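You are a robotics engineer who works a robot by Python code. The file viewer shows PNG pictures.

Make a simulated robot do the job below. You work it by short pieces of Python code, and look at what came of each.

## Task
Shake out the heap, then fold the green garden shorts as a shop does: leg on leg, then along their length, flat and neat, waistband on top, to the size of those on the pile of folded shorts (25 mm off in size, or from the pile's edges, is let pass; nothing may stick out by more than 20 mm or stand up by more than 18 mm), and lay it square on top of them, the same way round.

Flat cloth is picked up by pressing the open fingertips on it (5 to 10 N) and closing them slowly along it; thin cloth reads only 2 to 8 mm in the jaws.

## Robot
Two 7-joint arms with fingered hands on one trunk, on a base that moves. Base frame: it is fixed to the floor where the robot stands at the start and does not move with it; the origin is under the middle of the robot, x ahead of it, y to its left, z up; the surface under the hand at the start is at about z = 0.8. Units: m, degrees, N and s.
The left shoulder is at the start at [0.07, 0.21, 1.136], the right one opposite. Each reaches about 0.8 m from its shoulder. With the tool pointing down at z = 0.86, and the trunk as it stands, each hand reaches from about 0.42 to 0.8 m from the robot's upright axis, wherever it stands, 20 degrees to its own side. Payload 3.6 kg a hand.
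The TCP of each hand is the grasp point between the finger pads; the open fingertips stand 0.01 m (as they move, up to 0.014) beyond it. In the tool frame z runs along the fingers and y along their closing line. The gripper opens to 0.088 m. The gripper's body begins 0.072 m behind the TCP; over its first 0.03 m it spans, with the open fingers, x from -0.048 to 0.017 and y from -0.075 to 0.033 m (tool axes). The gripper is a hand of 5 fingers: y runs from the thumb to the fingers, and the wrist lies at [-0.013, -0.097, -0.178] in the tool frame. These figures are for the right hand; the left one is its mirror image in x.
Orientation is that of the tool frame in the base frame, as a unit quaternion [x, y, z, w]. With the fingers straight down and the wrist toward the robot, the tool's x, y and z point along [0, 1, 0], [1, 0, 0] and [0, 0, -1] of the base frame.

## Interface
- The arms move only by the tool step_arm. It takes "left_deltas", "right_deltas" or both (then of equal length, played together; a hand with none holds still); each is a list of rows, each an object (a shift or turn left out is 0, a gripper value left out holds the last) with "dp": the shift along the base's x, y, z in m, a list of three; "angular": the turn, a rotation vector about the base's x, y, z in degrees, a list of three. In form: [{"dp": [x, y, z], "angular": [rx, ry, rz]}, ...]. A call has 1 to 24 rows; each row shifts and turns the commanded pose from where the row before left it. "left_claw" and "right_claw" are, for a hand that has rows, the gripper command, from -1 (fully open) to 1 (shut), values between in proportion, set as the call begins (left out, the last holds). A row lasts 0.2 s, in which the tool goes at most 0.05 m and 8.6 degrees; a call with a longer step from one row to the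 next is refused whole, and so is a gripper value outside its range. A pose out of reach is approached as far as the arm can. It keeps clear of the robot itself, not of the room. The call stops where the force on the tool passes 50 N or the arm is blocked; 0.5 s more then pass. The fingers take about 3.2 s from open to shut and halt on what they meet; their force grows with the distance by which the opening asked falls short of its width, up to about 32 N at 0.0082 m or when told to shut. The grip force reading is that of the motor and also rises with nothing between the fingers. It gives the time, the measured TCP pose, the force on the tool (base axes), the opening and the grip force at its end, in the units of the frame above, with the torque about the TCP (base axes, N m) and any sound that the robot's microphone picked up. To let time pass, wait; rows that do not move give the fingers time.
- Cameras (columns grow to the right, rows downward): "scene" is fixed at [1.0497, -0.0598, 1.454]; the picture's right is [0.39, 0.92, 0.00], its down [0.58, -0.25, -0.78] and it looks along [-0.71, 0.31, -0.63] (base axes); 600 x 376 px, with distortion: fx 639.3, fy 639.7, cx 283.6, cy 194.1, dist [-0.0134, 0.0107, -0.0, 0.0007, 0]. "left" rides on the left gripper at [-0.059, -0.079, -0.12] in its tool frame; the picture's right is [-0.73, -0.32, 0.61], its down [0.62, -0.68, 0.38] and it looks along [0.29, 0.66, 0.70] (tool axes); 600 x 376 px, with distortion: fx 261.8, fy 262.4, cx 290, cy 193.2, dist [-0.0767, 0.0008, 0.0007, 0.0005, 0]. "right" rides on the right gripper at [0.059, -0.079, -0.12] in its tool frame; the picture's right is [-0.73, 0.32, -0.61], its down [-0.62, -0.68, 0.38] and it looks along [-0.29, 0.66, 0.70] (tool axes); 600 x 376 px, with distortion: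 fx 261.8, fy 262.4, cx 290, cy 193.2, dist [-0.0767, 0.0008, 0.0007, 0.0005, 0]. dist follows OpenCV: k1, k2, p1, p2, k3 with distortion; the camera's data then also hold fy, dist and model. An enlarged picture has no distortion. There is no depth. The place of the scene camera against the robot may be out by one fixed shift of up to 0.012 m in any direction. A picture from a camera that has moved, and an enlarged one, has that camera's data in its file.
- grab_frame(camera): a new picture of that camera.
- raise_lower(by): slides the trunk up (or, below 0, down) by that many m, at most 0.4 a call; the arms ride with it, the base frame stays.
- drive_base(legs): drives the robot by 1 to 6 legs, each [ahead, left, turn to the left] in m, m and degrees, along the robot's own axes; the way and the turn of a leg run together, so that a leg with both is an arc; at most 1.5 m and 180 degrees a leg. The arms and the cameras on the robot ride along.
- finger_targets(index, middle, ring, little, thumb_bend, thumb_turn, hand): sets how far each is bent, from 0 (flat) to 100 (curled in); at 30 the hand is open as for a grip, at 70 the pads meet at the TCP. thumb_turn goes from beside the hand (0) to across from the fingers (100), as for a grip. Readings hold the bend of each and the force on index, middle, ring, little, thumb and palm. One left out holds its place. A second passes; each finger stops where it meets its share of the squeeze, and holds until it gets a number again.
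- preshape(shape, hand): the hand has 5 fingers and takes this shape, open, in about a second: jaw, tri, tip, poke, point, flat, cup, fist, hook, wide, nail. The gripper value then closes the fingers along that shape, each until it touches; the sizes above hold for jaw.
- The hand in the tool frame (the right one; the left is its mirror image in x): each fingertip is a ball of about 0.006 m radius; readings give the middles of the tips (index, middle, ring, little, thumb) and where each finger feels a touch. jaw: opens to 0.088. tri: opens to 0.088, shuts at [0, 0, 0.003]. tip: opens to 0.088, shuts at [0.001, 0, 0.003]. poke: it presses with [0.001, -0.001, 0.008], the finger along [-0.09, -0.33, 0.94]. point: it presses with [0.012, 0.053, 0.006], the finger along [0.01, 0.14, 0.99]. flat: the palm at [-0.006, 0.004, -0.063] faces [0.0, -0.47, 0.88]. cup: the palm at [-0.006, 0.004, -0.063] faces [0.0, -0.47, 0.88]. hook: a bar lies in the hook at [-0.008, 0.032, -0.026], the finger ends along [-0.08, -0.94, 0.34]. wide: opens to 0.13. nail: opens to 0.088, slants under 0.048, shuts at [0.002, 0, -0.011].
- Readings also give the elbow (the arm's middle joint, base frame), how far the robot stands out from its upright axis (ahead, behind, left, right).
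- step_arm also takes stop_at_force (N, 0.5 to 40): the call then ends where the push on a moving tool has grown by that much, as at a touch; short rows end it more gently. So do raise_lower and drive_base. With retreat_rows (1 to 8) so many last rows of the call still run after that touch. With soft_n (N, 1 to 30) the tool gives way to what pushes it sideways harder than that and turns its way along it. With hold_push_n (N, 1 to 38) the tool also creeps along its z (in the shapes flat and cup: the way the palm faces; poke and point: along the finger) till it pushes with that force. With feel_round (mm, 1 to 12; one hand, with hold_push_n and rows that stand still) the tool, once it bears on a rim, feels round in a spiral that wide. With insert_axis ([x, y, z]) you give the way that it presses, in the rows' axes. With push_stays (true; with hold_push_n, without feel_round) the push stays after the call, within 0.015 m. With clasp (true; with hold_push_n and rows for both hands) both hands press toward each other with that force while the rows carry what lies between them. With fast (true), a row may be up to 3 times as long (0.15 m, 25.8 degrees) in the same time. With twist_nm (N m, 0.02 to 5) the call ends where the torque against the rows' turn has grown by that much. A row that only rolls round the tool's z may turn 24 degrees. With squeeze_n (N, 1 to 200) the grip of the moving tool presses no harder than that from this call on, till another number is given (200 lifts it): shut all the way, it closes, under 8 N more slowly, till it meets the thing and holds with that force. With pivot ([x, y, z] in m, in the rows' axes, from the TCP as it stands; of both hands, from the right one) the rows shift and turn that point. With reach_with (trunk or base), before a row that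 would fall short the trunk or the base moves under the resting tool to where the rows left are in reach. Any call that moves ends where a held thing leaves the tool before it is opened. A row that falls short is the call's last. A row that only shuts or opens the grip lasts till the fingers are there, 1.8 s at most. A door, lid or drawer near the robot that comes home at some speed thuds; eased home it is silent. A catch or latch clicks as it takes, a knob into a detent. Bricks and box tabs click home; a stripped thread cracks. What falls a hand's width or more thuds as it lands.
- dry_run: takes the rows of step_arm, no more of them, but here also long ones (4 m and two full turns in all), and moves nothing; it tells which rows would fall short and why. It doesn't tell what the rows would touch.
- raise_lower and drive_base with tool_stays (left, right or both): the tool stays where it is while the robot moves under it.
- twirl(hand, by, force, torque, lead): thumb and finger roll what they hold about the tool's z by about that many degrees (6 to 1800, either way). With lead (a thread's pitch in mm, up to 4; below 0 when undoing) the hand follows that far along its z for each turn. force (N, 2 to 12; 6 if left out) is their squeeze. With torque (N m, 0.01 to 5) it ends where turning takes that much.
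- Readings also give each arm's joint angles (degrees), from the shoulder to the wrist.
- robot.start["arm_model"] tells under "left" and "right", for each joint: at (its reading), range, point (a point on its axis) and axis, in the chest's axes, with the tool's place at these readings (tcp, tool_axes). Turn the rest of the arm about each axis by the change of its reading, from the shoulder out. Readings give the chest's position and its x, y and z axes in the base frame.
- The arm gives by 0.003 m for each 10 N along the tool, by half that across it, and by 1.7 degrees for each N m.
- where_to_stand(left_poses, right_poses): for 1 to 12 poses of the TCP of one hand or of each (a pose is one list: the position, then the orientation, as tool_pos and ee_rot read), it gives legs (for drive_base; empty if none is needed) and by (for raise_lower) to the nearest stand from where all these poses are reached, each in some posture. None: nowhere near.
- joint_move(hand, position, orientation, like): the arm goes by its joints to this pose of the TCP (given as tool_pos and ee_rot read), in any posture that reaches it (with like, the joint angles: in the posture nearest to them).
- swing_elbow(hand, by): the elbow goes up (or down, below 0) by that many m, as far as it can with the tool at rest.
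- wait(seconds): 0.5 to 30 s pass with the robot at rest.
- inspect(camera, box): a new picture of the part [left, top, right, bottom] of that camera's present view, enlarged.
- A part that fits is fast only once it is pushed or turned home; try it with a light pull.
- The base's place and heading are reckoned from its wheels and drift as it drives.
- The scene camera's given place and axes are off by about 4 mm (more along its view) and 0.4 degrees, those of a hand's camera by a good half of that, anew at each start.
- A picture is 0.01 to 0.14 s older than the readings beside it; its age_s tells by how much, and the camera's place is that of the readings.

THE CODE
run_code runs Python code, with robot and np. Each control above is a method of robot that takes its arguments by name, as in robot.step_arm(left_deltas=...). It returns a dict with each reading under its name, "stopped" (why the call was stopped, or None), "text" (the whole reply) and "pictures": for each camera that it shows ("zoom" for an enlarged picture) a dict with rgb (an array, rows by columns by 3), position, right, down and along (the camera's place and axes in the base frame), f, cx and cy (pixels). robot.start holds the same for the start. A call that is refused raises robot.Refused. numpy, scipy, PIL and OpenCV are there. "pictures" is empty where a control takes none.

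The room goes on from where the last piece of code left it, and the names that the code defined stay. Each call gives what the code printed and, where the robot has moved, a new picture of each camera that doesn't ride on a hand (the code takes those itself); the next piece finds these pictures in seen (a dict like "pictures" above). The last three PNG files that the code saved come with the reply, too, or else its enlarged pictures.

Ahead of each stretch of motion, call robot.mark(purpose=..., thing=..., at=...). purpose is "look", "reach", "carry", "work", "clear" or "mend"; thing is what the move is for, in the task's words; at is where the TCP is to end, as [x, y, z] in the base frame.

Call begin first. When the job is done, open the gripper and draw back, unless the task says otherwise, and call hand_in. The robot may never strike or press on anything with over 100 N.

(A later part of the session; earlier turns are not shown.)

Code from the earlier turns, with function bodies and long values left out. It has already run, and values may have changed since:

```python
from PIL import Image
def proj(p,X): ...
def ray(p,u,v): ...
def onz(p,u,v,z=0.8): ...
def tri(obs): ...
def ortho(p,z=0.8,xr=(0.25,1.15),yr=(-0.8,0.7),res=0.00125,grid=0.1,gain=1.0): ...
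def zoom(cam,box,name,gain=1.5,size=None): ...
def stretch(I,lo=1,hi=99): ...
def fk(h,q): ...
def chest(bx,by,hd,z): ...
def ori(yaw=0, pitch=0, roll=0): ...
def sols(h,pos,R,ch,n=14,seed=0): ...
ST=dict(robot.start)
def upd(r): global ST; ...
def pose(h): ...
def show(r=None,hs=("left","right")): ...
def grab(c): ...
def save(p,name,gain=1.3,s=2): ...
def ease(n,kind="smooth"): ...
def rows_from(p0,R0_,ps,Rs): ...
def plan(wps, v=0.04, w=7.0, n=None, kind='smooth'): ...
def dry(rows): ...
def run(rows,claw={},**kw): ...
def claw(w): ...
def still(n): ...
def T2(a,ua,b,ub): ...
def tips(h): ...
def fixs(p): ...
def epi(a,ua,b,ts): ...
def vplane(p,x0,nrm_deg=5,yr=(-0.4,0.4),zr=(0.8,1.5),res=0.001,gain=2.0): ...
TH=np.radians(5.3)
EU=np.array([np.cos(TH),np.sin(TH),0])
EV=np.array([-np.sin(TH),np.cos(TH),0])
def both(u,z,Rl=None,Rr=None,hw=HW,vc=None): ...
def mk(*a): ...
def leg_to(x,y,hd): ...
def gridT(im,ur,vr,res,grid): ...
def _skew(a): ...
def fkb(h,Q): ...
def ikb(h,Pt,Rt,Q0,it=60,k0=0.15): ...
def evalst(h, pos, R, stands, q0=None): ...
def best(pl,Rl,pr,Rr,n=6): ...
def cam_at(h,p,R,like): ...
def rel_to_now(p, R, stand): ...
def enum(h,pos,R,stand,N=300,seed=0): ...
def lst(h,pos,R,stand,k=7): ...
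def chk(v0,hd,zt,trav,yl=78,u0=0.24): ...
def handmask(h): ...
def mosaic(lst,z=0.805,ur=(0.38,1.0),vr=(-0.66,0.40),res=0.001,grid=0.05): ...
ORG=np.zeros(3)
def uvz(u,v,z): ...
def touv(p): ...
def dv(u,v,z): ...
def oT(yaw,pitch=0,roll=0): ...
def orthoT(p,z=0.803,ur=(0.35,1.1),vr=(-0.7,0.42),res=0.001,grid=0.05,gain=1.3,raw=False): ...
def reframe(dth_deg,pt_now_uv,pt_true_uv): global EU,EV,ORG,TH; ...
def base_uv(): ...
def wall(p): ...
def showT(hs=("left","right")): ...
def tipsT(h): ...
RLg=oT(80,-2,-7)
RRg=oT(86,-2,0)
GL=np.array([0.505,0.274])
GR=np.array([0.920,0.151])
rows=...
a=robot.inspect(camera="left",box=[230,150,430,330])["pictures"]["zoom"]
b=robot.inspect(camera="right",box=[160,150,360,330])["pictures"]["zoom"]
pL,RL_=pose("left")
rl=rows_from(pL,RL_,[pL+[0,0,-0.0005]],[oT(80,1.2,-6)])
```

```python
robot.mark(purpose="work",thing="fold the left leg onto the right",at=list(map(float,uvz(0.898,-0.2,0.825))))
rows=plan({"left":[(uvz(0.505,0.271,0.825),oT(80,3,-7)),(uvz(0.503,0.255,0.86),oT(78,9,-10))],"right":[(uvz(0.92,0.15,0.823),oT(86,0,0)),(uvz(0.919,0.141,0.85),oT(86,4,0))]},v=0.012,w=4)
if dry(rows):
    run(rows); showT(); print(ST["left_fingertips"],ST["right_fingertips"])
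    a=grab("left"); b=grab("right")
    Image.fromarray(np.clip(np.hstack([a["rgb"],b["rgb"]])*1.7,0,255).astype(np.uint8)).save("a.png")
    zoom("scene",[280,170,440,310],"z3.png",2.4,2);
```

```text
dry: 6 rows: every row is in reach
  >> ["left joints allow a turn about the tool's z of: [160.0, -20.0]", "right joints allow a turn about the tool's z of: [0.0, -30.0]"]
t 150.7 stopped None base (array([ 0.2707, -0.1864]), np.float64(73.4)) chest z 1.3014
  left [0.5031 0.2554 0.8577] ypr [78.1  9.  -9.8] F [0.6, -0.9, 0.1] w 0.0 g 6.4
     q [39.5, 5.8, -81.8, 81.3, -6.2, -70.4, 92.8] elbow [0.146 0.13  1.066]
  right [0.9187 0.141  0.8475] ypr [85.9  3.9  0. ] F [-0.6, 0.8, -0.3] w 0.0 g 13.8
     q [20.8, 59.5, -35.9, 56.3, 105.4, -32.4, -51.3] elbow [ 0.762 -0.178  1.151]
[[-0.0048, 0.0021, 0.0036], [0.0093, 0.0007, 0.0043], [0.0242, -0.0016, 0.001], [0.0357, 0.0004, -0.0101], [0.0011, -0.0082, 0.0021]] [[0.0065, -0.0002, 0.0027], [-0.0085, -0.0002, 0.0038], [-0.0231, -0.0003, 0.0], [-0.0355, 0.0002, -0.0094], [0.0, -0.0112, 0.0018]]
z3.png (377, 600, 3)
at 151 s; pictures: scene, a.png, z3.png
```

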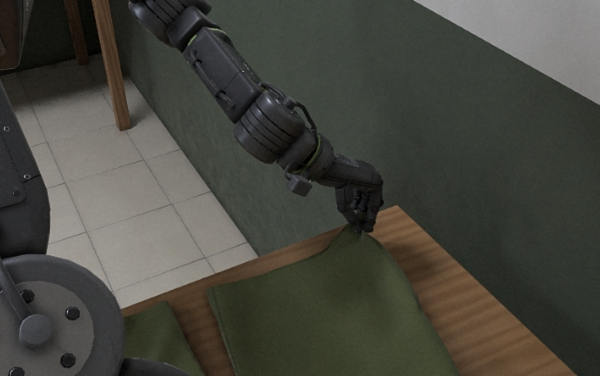

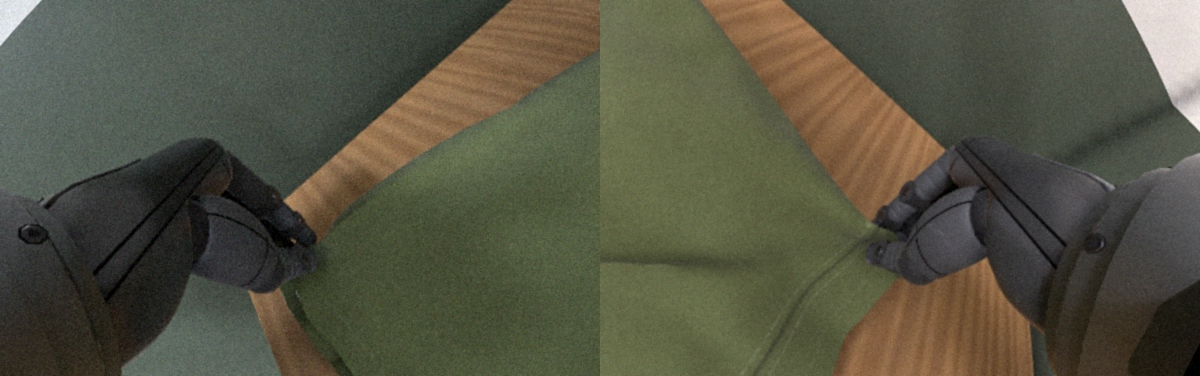

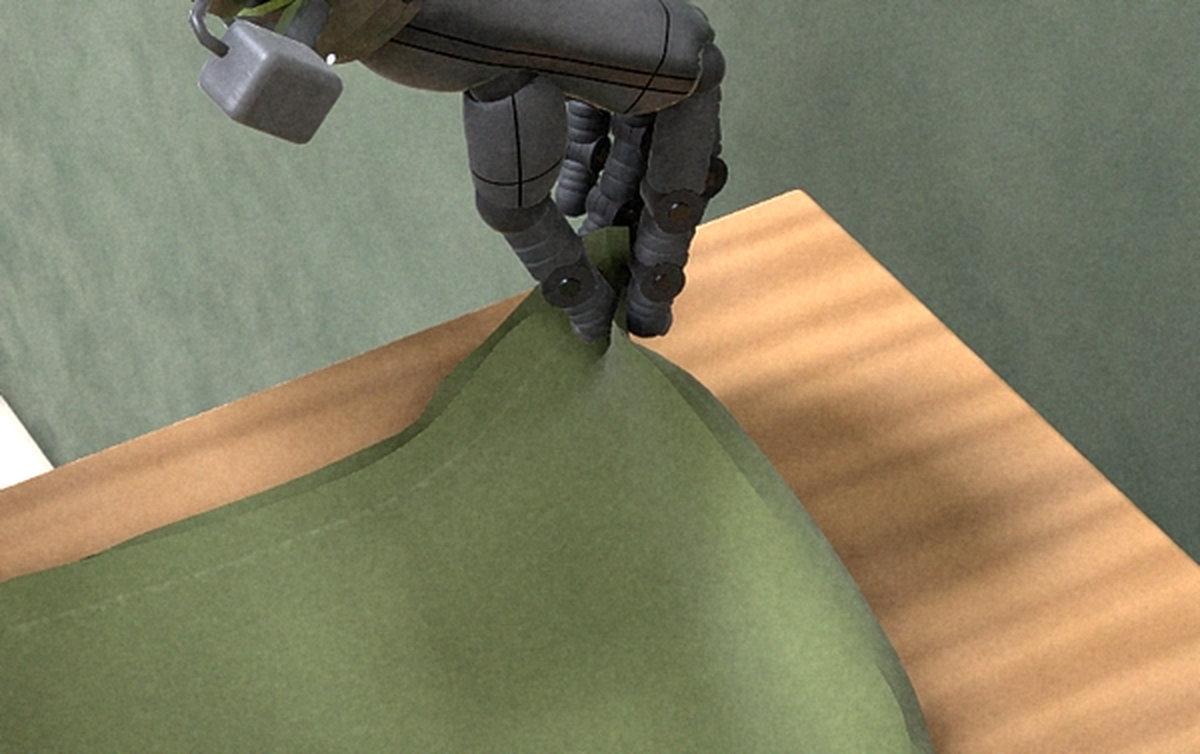

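```python
TRV=np.array([-0.015,-0.30,0])
P1={"left":[(uvz(0.502,0.235,0.92),oT(75,20,-16)),(uvz(0.50,0.19,0.975),oT(70,32,-24))],"right":[(uvz(0.9185,0.139,0.866),oT(87,8,0)),(uvz(0.918,0.137,0.88),oT(88,12,0))]}
off=-dv(*TRV)
P3={"left":[(uvz(0.482,-0.2,0.93)+off,oT(68,30,-25)),(uvz(0.478,-0.28,0.828)+off,oT(66,26,-25))],"right":[(uvz(0.90,-0.185,0.86)+off,oT(90,18,0)),(uvz(0.898,-0.2,0.828)+off,oT(90,25,0))]}
dry(plan({h:P1[h]+P3[h] for h in P1},v=0.02))
r=upd(robot.wait(seconds=0.5)) if False else None
print(robot.grab_frame(camera="left")["text"])
```

```text
dry: 20 rows: every row is in reach
taken
at 151 s; pictures: scene
```

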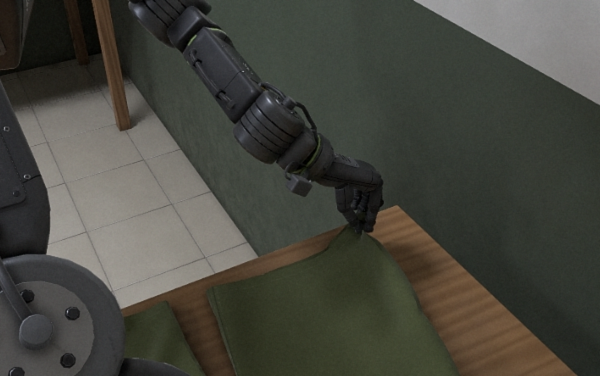

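```python
def pair(name,gain=1.7):
    a=grab("left"); b=grab("right")
    Image.fromarray(np.clip(np.hstack([a["rgb"],b["rgb"]])*gain,0,255).astype(np.uint8)).save(name); return a,b
run(plan(P1,v=0.02,w=5)); showT(); print(ST["left_fingertips"],ST["right_fingertips"])
pair("a.png"); save(grab("scene"),"b.png",2.0)
```

```text
>> ["left joints allow a turn about the tool's z of: [220.0, -40.0]", "right joints allow a turn about the tool's z of: [10.0, -40.0]"]
t 153.0 stopped None base (array([ 0.2707, -0.1864]), np.float64(73.4)) chest z 1.3014
  left [0.5001 0.1903 0.975 ] ypr [ 69.8  31.8 -24.2] F [2.3, -2.2, 0.7] w 0.0 g 6.3
     q [37.9, 18.3, -88.9, 111.4, -31.9, -69.8, 101.5] elbow [0.078 0.136 1.065]
  right [0.9179 0.1366 0.8799] ypr [88.  11.8  0.2] F [0.0, 0.3, -0.8] w 0.0 g 13.9
     q [10.5, 62.8, -25.1, 63.2, 116.6, -30.5, -61.9] elbow [ 0.764 -0.209  1.157]
[[-0.0052, 0.0006, 0.0028], [0.0093, 0.0007, 0.0043], [0.0242, -0.0016, 0.001], [0.0357, 0.0004, -0.0101], [0.0015, -0.0093, 0.0026]] [[0.0065, -0.0002, 0.0027], [-0.0085, -0.0002, 0.0038], [-0.0231, -0.0003, 0.0], [-0.0355, 0.0002, -0.0094], [0.0, -0.0112, 0.0018]]
at 154 s; pictures: scene, a.png, b.png
```

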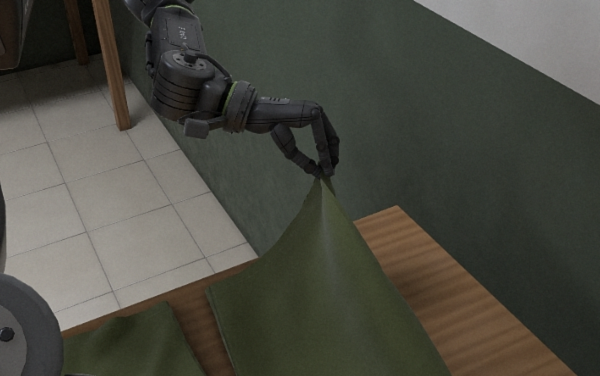

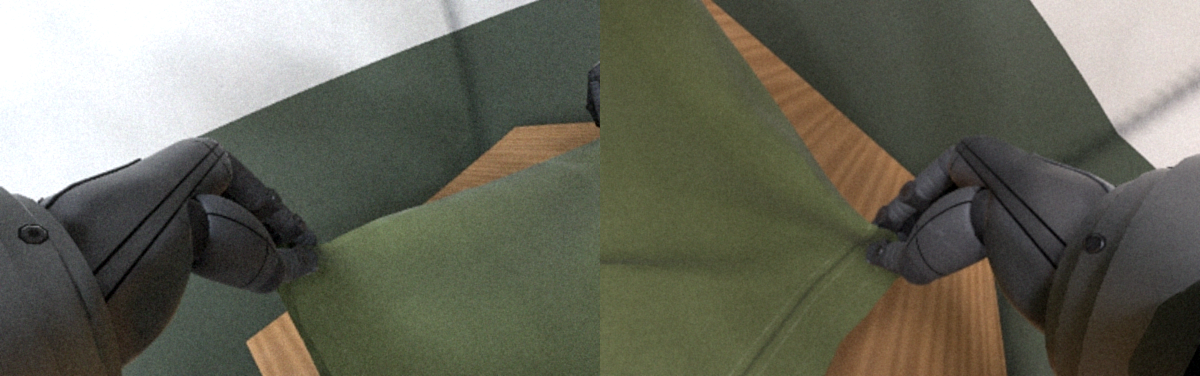

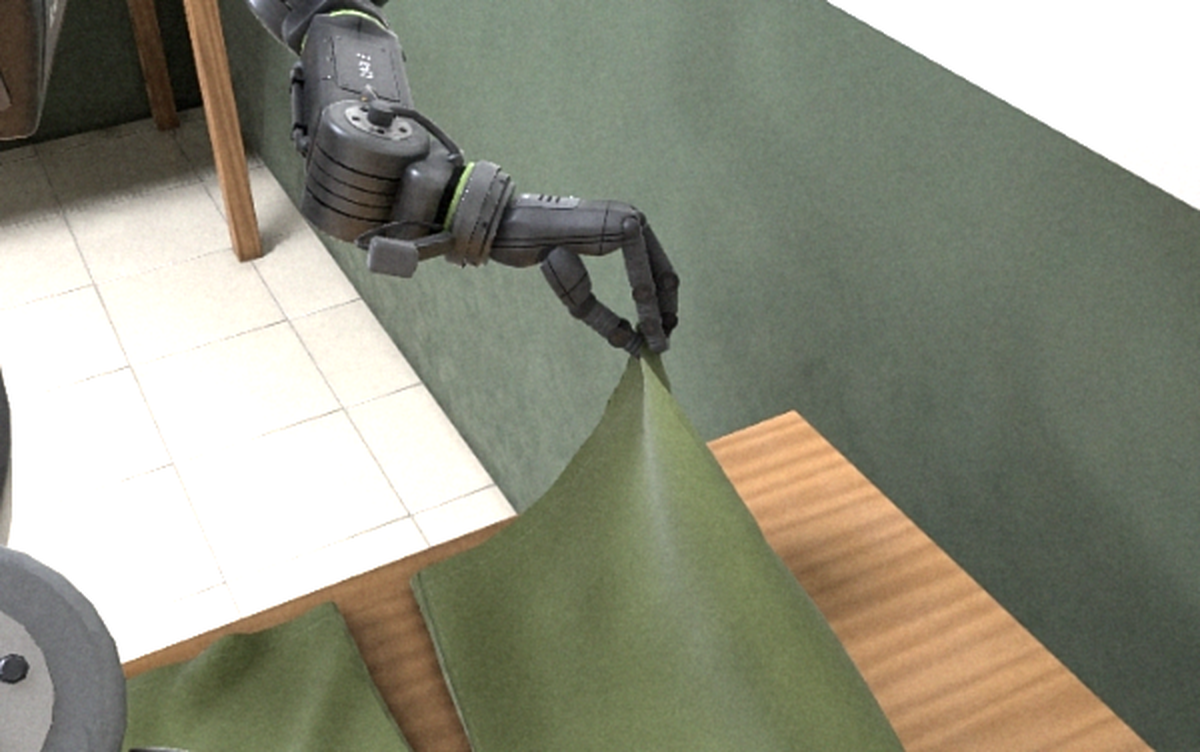

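```python
def drive_uv(du,dv_,**kw):
    b=ST["robot x, y, heading"]; d=dv(du,dv_,0); a=np.radians(b[2])
    return upd(robot.drive_base(legs=[[float(np.cos(a)*d[0]+np.sin(a)*d[1]),float(-np.sin(a)*d[0]+np.cos(a)*d[1]),0.0]],**kw))
off=-dv(-0.008,-0.17,0); off2=off-dv(-0.006,-0.12,0)
B={"left":[(uvz(0.492,0.005,1.045)+off,oT(66,42,-28)),(uvz(0.49,-0.025,1.078)+off,oT(64,46,-30)),(uvz(0.487,-0.075,1.0)+off,oT(64,38,-28))],
   "right":[(uvz(0.911,-0.033,0.935)+off,oT(88,16,0)),(uvz(0.911,-0.035,0.96)+off,oT(88,18,0)),(uvz(0.911,-0.04,0.895)+off,oT(88,18,0))]}
Dd={"left":[(uvz(0.478,-0.28,0.828)+off2,oT(66,26,-25))],"right":[(uvz(0.898,-0.2,0.828)+off2,oT(90,25,0))]}
if dry(plan({h:B[h]+Dd[h] for h in B},v=0.025)):
    drive_uv(-0.008,-0.17); showT(); print(ST["left_fingertips"],ST["right_fingertips"])
    pair("a.png"); save(grab("scene"),"b.png",2.0)
```

```text
dry: 18 rows: every row is in reach
t 156.0 stopped None base (array([ 0.2619, -0.3581]), np.float64(73.4)) chest z 1.3014
  left [0.4917 0.0226 0.975 ] ypr [ 70.   31.8 -24.3] F [2.4, -2.3, 0.8] w 0.0 g 6.2
     q [37.9, 18.2, -88.9, 111.4, -31.9, -69.8, 101.4] elbow [ 0.069 -0.033  1.065]
  right [ 0.9094 -0.0308  0.8797] ypr [88.  11.8  0.2] F [-0.4, 0.4, -0.8] w 0.0 g 13.7
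     q [10.5, 62.7, -25.1, 63.2, 116.5, -30.5, -61.8] elbow [ 0.755 -0.377  1.157]
[[-0.0052, 0.0006, 0.0028], [0.0093, 0.0007, 0.0043], [0.0242, -0.0016, 0.001], [0.0357, 0.0004, -0.0101], [0.0015, -0.0093, 0.0026]] [[0.0065, -0.0002, 0.0027], [-0.0085, -0.0002, 0.0038], [-0.0231, -0.0003, 0.0], [-0.0355, 0.0002, -0.0094], [0.0, -0.0112, 0.0018]]
at 156 s; pictures: scene, a.png, b.png
```

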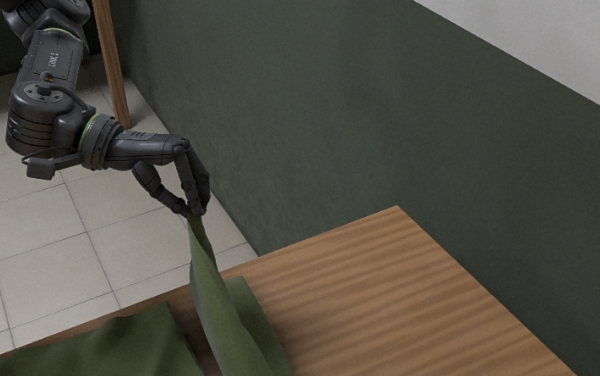

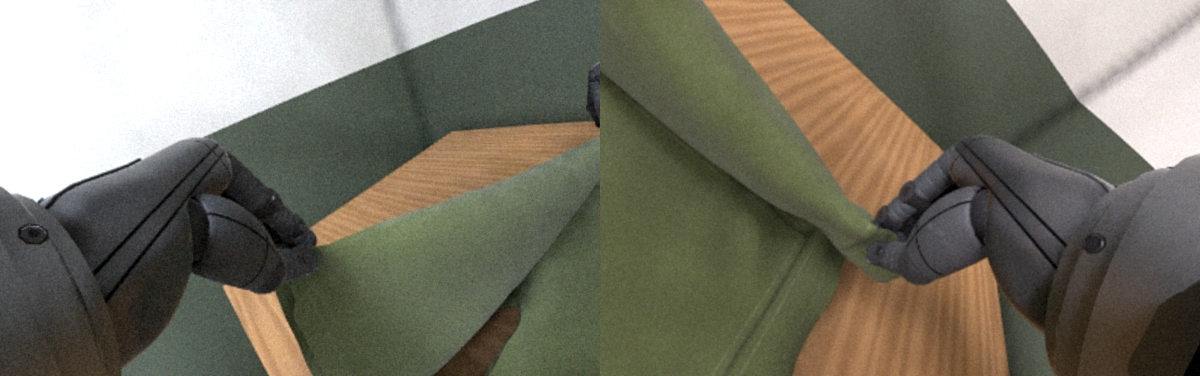

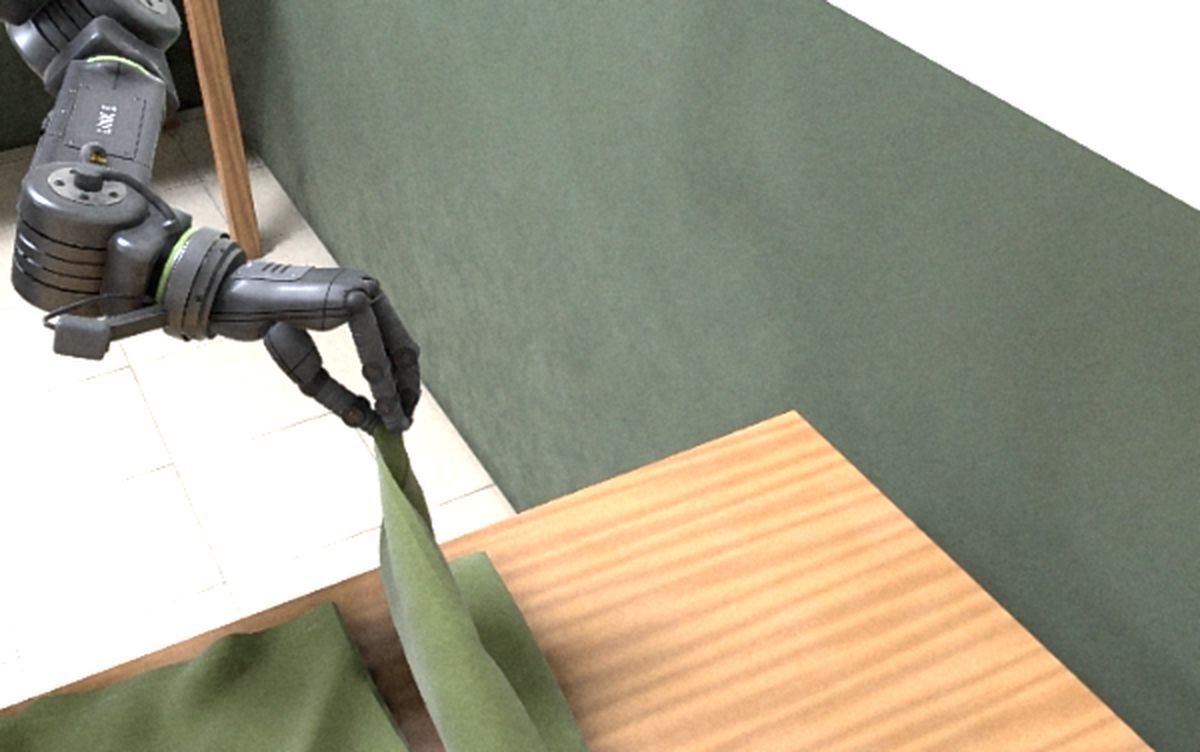

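```python
rows=plan({"left":[(uvz(0.492,0.005,1.045),oT(66,42,-28)),(uvz(0.49,-0.02,1.08),oT(64,46,-30))],
   "right":[(uvz(0.911,-0.031,0.935),oT(88,16,0)),(uvz(0.911,-0.032,0.962),oT(88,18,0))]},v=0.022,w=5)
if dry(rows):
    run(rows); showT(); print(ST["left_fingertips"],ST["right_fingertips"])
    pair("a.png"); save(grab("scene"),"b.png",2.0)
```

```text
dry: 7 rows: every row is in reach
  >> ["left joints allow a turn about the tool's z of: [190.0, -50.0]", "right joints allow a turn about the tool's z of: [10.0, -50.0]"]
t 158.5 stopped None base (array([ 0.2619, -0.3581]), np.float64(73.4)) chest z 1.3019
  left [ 0.4902 -0.0203  1.0804] ypr [ 63.9  46.1 -30.3] F [3.4, -2.5, 0.4] w 0.0 g 6.1
     q [41.3, 21.8, -90.7, 126.9, -40.9, -68.5, 97.7] elbow [ 0.055 -0.018  1.08 ]
  right [ 0.9108 -0.0324  0.9618] ypr [87.8 17.9  0. ] F [-0.4, 0.7, -1.2] w 0.0 g 13.8
     q [-3.1, 73.3, -13.4, 77.0, 125.0, -26.1, -59.6] elbow [ 0.771 -0.413  1.206]
[[-0.0052, 0.0006, 0.0028], [0.0093, 0.0007, 0.0043], [0.0242, -0.0016, 0.001], [0.0357, 0.0004, -0.0101], [0.0015, -0.0093, 0.0026]] [[0.0065, -0.0002, 0.0027], [-0.0085, -0.0002, 0.0038], [-0.0231, -0.0003, 0.0], [-0.0355, 0.0002, -0.0094], [0.0, -0.0112, 0.0018]]
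at 159 s; pictures: scene, a.png, b.png
```

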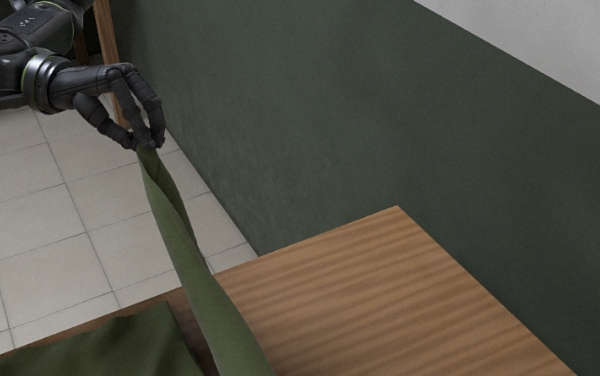

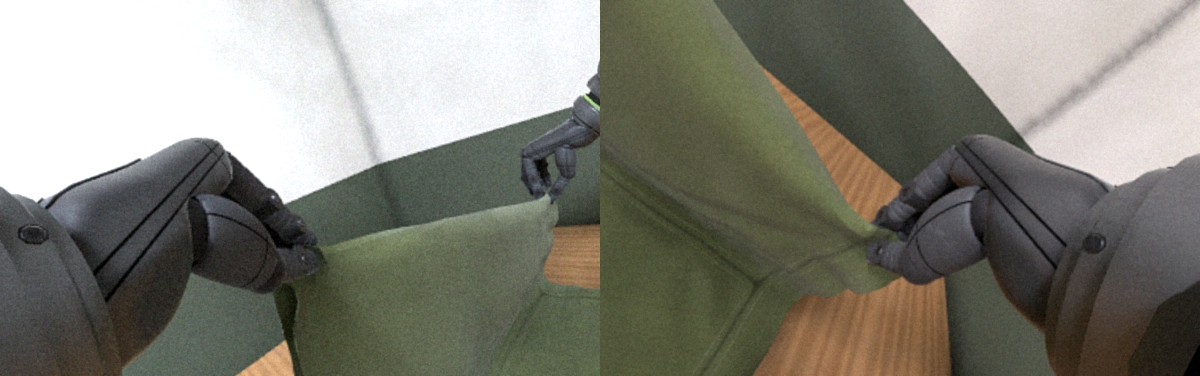

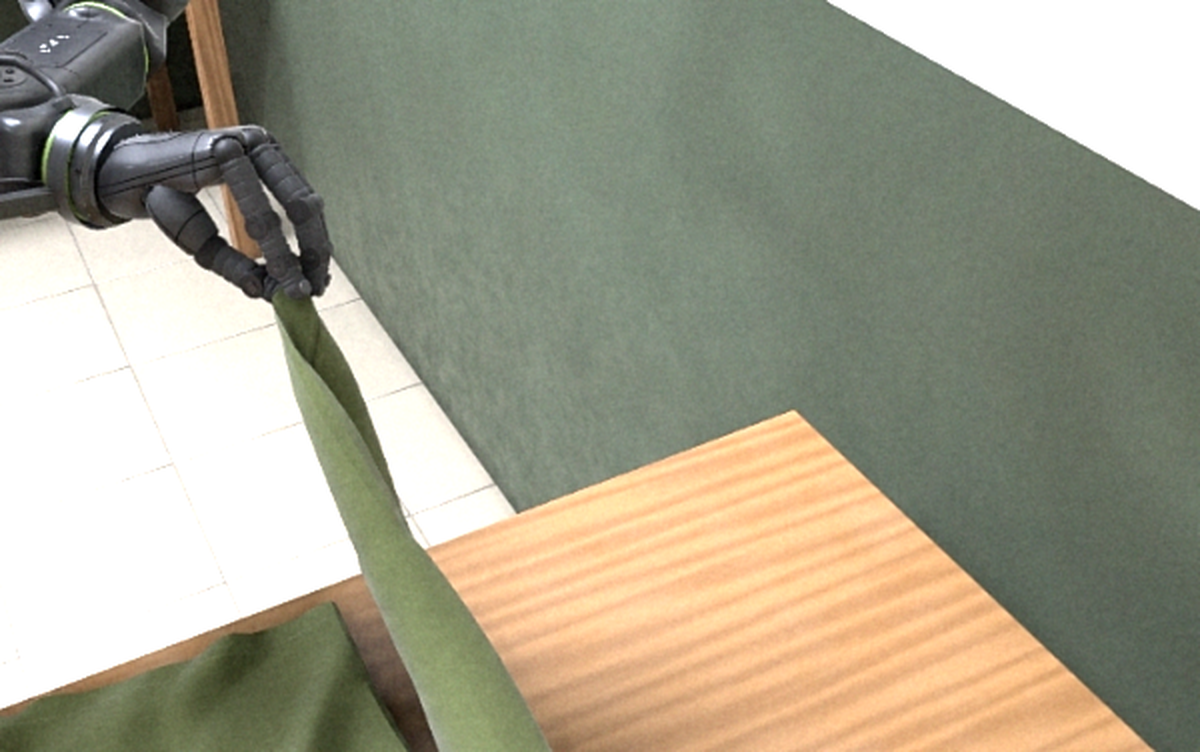

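```python
rows=plan({"left":[(uvz(0.489,-0.032,1.064),oT(64,45,-30)),(uvz(0.488,-0.062,1.042),oT(64,42,-29)),(uvz(0.487,-0.088,0.995),oT(64,38,-28))],
   "right":[(uvz(0.911,-0.036,0.952),oT(88,18,0)),(uvz(0.910,-0.045,0.935),oT(88,18,0)),(uvz(0.909,-0.055,0.893),oT(88,18,0))]},v=0.018,w=5)
if dry(rows):
    run(rows); showT()
    save(grab("scene"),"b.png",2.0); pair("a.png")
```

```text
dry: 8 rows: every row is in reach
  >> ["left joints allow a turn about the tool's z of: [170.0, -50.0]", "right joints allow a turn about the tool's z of: [20.0, -50.0]"]
t 161.5 stopped None base (array([ 0.2619, -0.3581]), np.float64(73.4)) chest z 1.3008
  left [ 0.4868 -0.0876  0.9948] ypr [ 64.   38.1 -28.2] F [2.5, -2.4, 1.2] w 0.0 g 5.8
     q [20.8, 17.9, -89.0, 120.4, -50.8, -65.5, 93.8] elbow [ 0.049 -0.108  1.02 ]
  right [ 0.9089 -0.0553  0.893 ] ypr [88.2 18.1 -0. ] F [-0.3, 0.4, -0.9] w 0.0 g 14.3
     q [-4.3, 62.4, -9.4, 68.2, 125.7, -30.1, -73.2] elbow [ 0.748 -0.412  1.153]
at 162 s; pictures: scene, b.png, a.png
```

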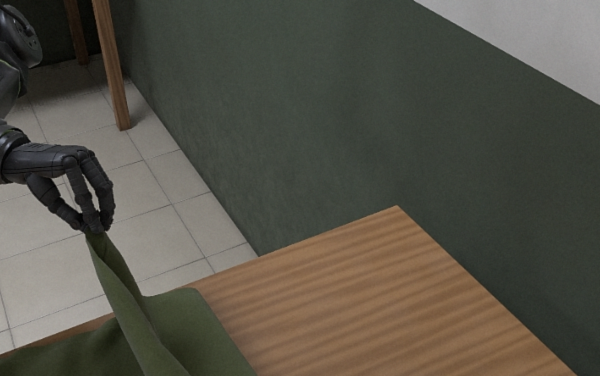

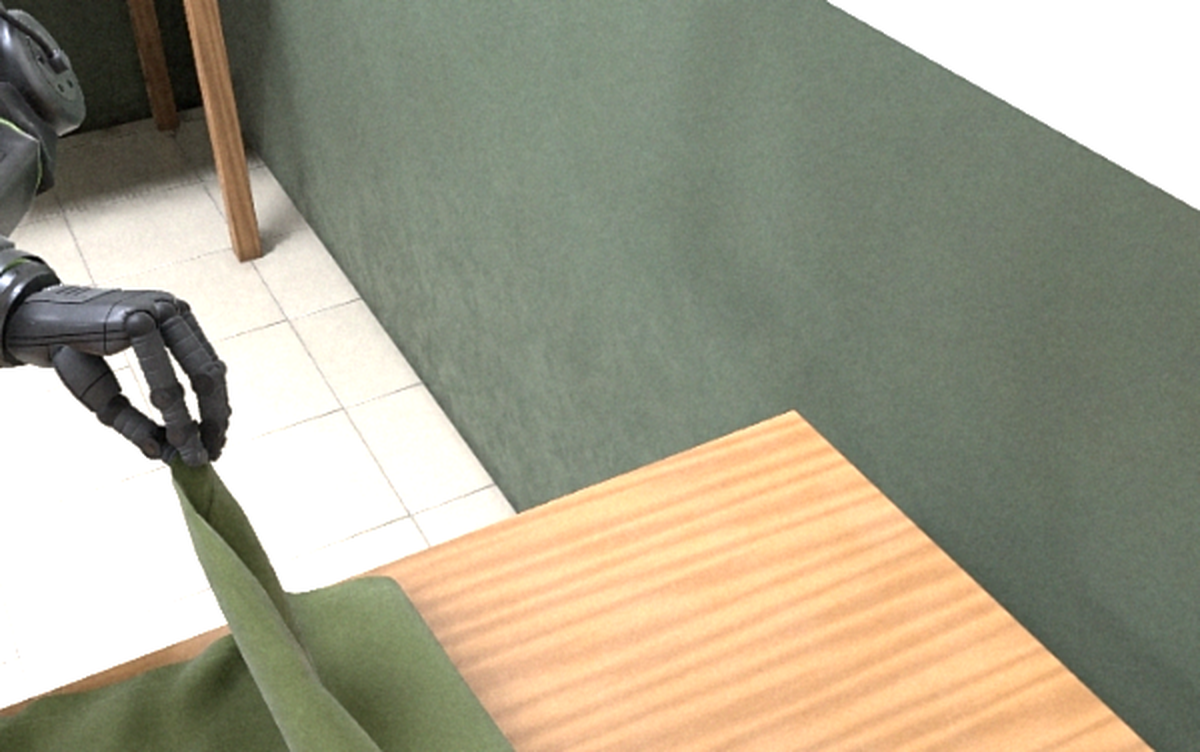

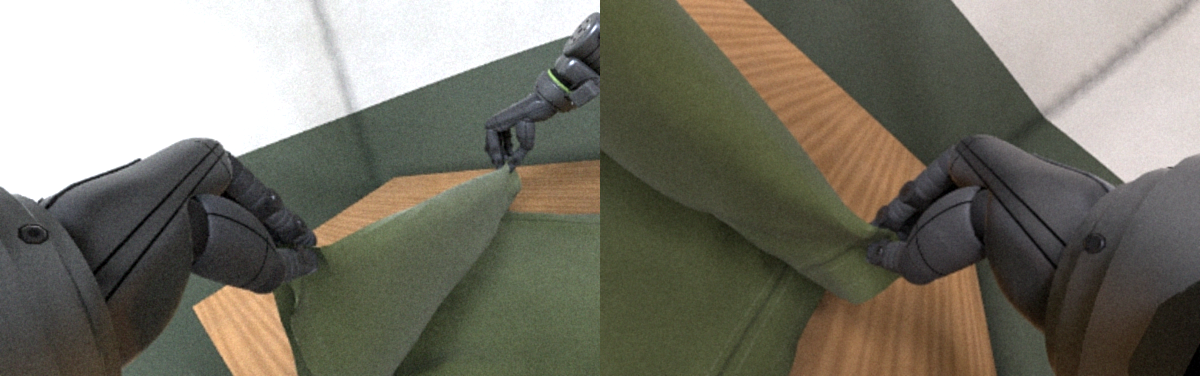

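```python
drive_uv(-0.005,-0.105); showT()
rows=plan({"left":[(uvz(0.481,-0.225,0.93),oT(66,30,-25)),(uvz(0.48,-0.255,0.885),oT(66,24,-22))],
   "right":[(uvz(0.902,-0.172,0.875),oT(89,18,0)),(uvz(0.901,-0.183,0.858),oT(90,18,0))]},v=0.022,w=5)
if dry(rows):
    run(rows); showT()
    Sd=fixs(grab("scene")); Ld,Rd=grab("left"),grab("right"); save(Ld,"a.png",1.7); save(Rd,"b.png",1.7)
    mosaic([(Ld,"left",1.5),(Rd,"right",1.5)],z=0.806,ur=(0.38,1.0),vr=(-0.45,0.1),res=0.0007).save("c.png")
```

```text
t 163.8 stopped None base (array([ 0.2602, -0.4642]), np.float64(73.3)) chest z 1.3007
  left [ 0.4822 -0.1908  0.9943] ypr [ 64.1  38.  -28.2] F [2.2, -2.9, 0.9] w 0.0 g 6.9
     q [20.8, 17.9, -89.0, 120.4, -50.9, -65.5, 93.8] elbow [ 0.045 -0.212  1.02 ]
  right [ 0.904  -0.1578  0.8922] ypr [88.4 18.  -0.1] F [-0.4, 0.0, -1.0] w 0.0 g 14.4
     q [-4.2, 62.3, -9.5, 68.2, 125.7, -30.1, -73.1] elbow [ 0.743 -0.516  1.152]
dry: 8 rows: every row is in reach
  >> ["left joints allow a turn about the tool's z of: [160.0, -40.0]", "right joints allow a turn about the tool's z of: [30.0, -40.0]"]
t 166.1 stopped None base (array([ 0.2602, -0.4642]), np.float64(73.3)) chest z 1.3004
  left [ 0.4798 -0.2555  0.8852] ypr [ 66.2  24.  -22.1] F [1.4, -2.1, 0.9] w 0.0 g 6.1
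     q [7.3, 10.7, -88.6, 105.4, -52.5, -67.9, 95.3] elbow [ 0.062 -0.288  0.996]
  right [ 0.901  -0.1836  0.8585] ypr [89.8 18.1  0.2] F [0.1, 0.5, -0.9] w 0.0 g 13.8
     q [-6.1, 57.0, -5.0, 62.8, 127.0, -35.0, -82.5] elbow [ 0.728 -0.519  1.129]
at 166 s; pictures: scene, a.png, b.png, c.png
```

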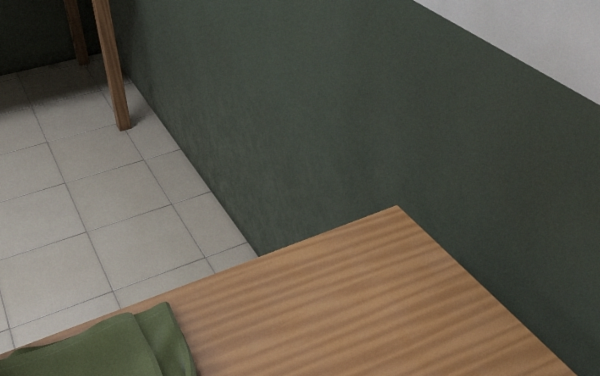

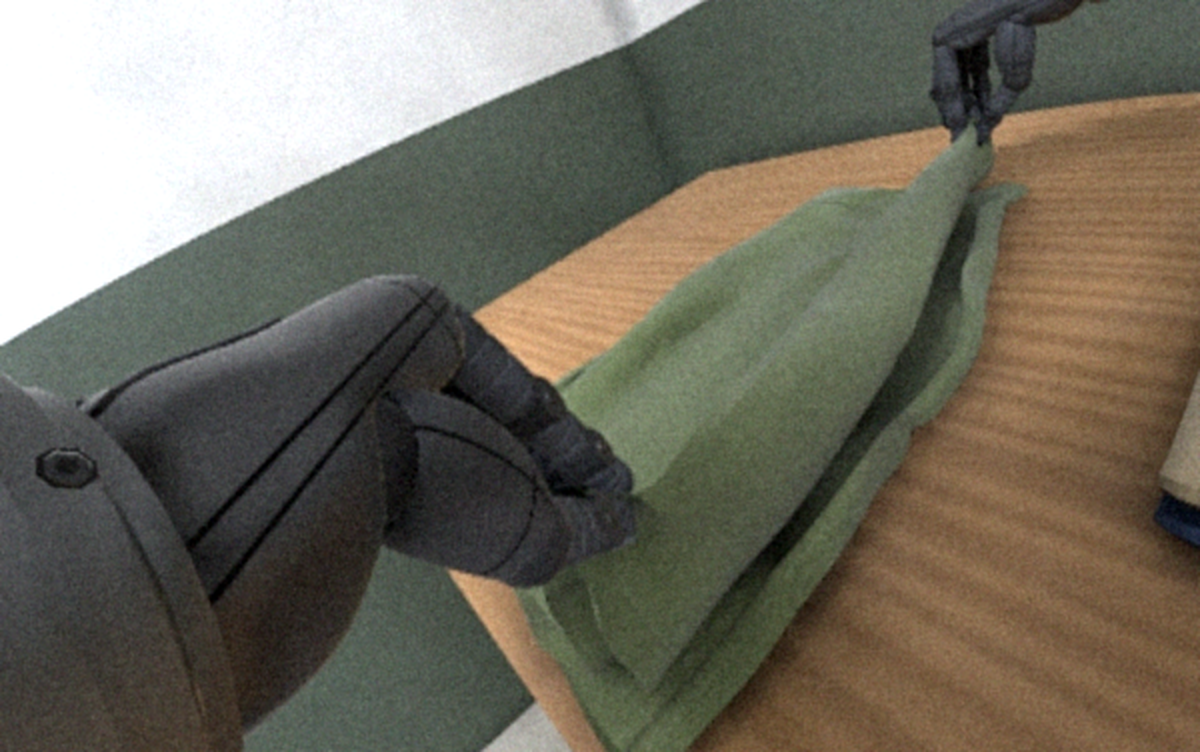

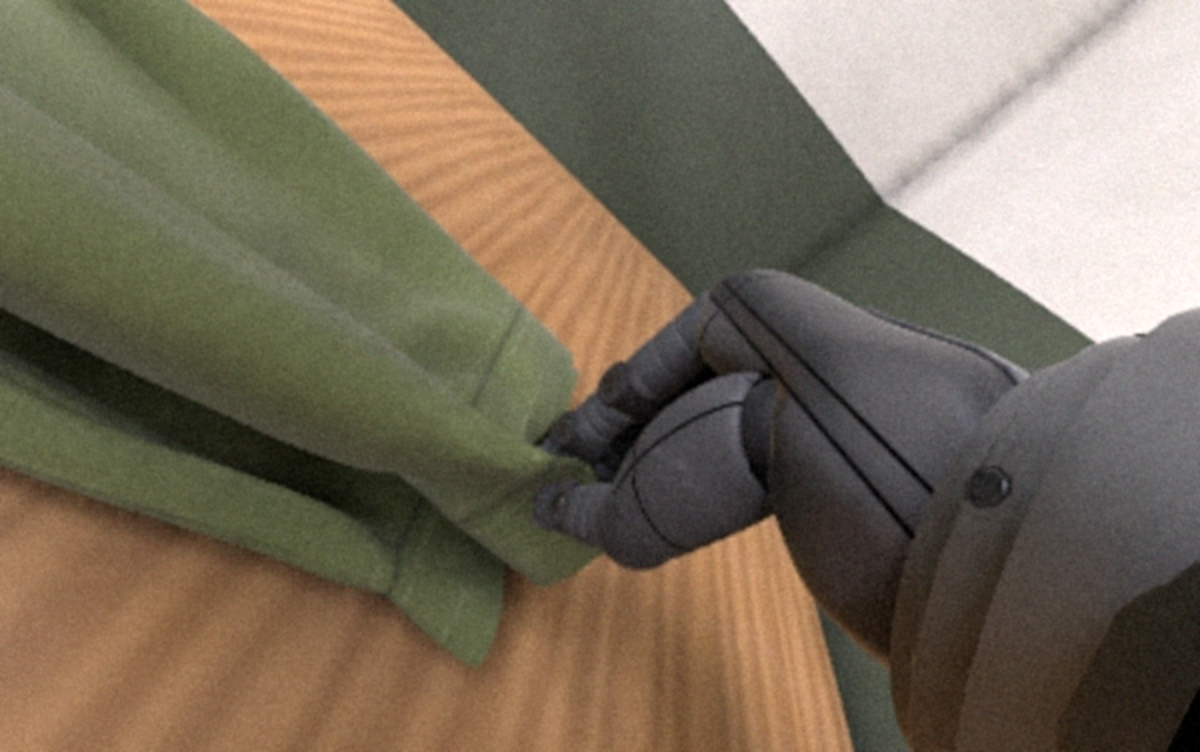

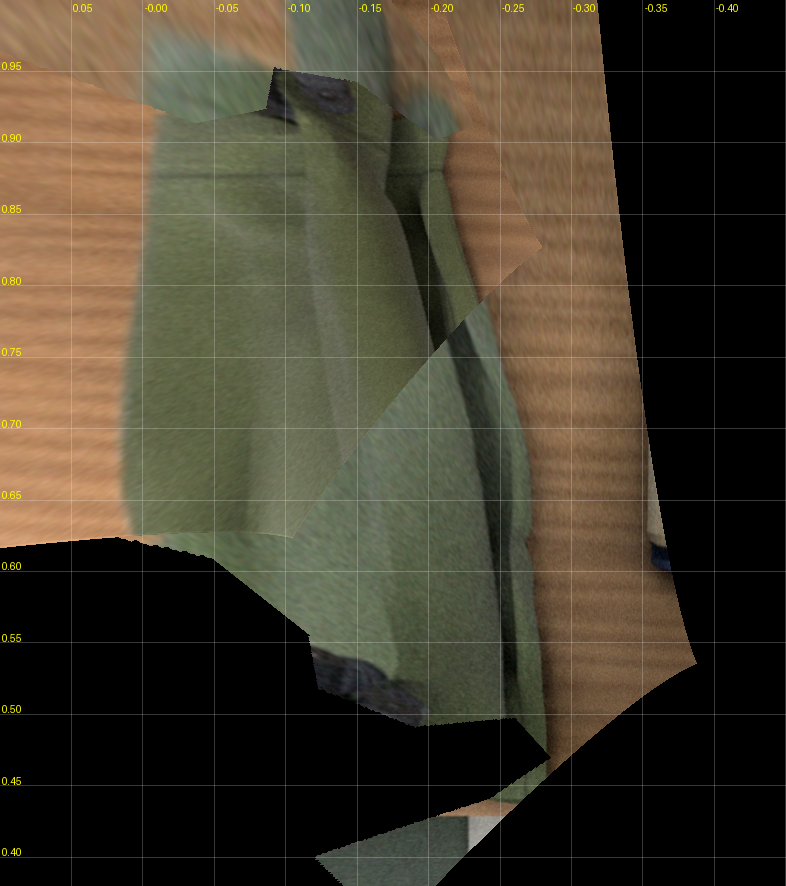

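```python
Ze=fixs(zoom("scene",[0,270,230,376],"z1.png",2.4,2))
FR0=(np.radians(5.3),)
def scene_uv(p,u,v,z=0.805):
    X=onz(p,u,v,z); t=np.radians(5.3); return np.array([X[0]*np.cos(t)+X[1]*np.sin(t),-X[0]*np.sin(t)+X[1]*np.cos(t)])
def orthoS(p,**k):
    global TH,EU,EV,ORG
    sv=(TH,EU,EV,ORG); TH=np.radians(5.3); EU=np.array([np.cos(TH),np.sin(TH),0]); EV=np.array([-np.sin(TH),np.cos(TH),0]); ORG=np.zeros(3)
    try: return orthoT(p,**k)
    finally: TH,EU,EV,ORG=sv
orthoS(Ze,z=0.812,ur=(0.40,0.66),vr=(-0.28,0.1),res=0.0004,grid=0.02,gain=2.2).save("a.png")
zoom("left",[230,220,430,376],"z2.png",2.0,2);
```

```text
z1.png (377, 600, 3)
z2.png (377, 600, 3)
at 166 s; pictures: z1.png, a.png, z2.png
```

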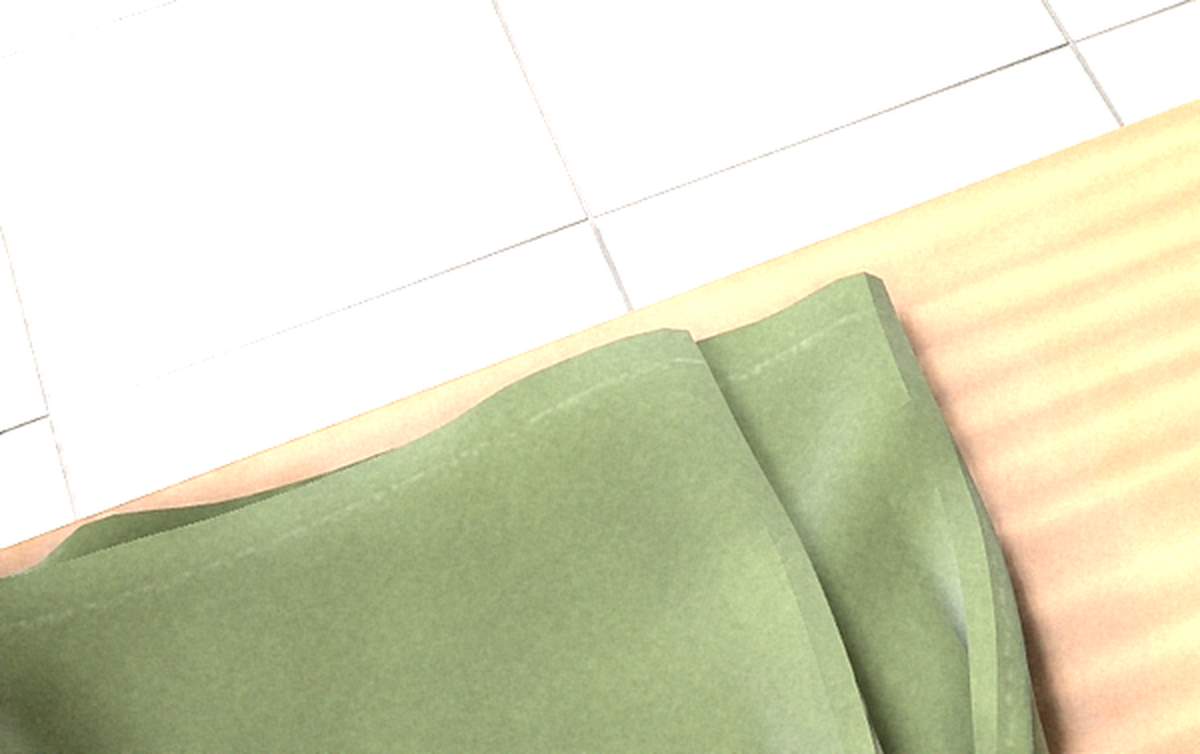

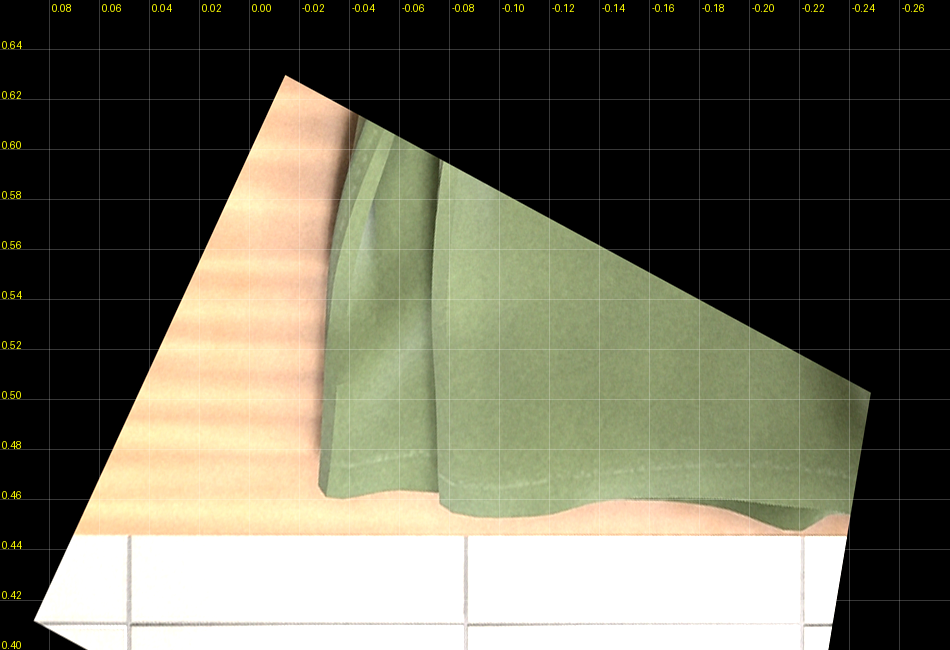

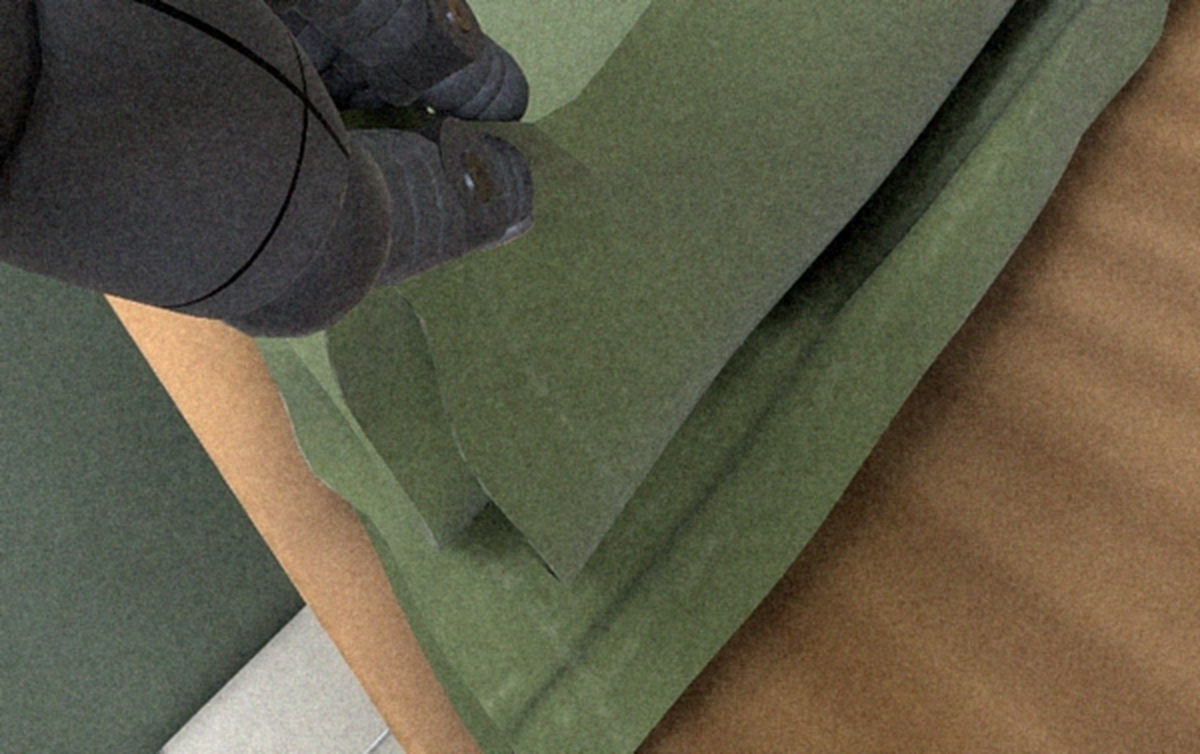

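```python
robot.mark(purpose="mend",thing="lay the left leg on the right one again",at=list(map(float,uvz(0.48,-0.275,0.828))))
rows=plan({"left":[(uvz(0.483,-0.14,0.985),oT(66,34,-26)),(uvz(0.487,-0.05,1.06),oT(66,42,-28)),(uvz(0.488,-0.018,1.08),oT(66,44,-28))],
   "right":[(uvz(0.904,-0.11,0.905),oT(88,18,0)),(uvz(0.906,-0.055,0.945),oT(88,18,0)),(uvz(0.907,-0.035,0.958),oT(88,18,0))]},v=0.028,w=5)
if dry(rows):
    run(rows); showT(); print(ST["left_fingertips"],ST["right_fingertips"])
    save(grab("scene"),"b.png",2.0); pair("a.png")
```

```text
dry: 13 rows: every row is in reach
  >> ["left joints allow a turn about the tool's z of: [240.0, -50.0]", "right joints allow a turn about the tool's z of: [10.0, -30.0]"]
t 169.2 stopped None base (array([ 0.2602, -0.4642]), np.float64(73.3)) chest z 1.3012
  left [ 0.4889 -0.0183  1.0795] ypr [ 65.8  44.3 -27.7] F [3.2, -2.9, 0.2] w 0.0 g 6.2
     q [36.0, 22.6, -70.3, 116.5, -29.5, -52.3, 87.4] elbow [ 0.04  -0.135  1.069]
  right [ 0.9074 -0.0351  0.9581] ypr [88.1 18.2  0.1] F [-0.3, 0.6, -1.0] w 0.0 g 14.1
     q [30.2, 57.6, -29.5, 59.0, 104.1, -35.0, -51.2] elbow [ 0.753 -0.421  1.161]
[[-0.0052, 0.0006, 0.0028], [0.0093, 0.0007, 0.0043], [0.0242, -0.0016, 0.001], [0.0357, 0.0004, -0.0101], [0.0015, -0.0093, 0.0026]] [[0.0065, -0.0002, 0.0027], [-0.0085, -0.0002, 0.0038], [-0.0231, -0.0003, 0.0], [-0.0355, 0.0002, -0.0094], [0.0, -0.0112, 0.0018]]
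at 170 s; pictures: scene, b.png, a.png
```

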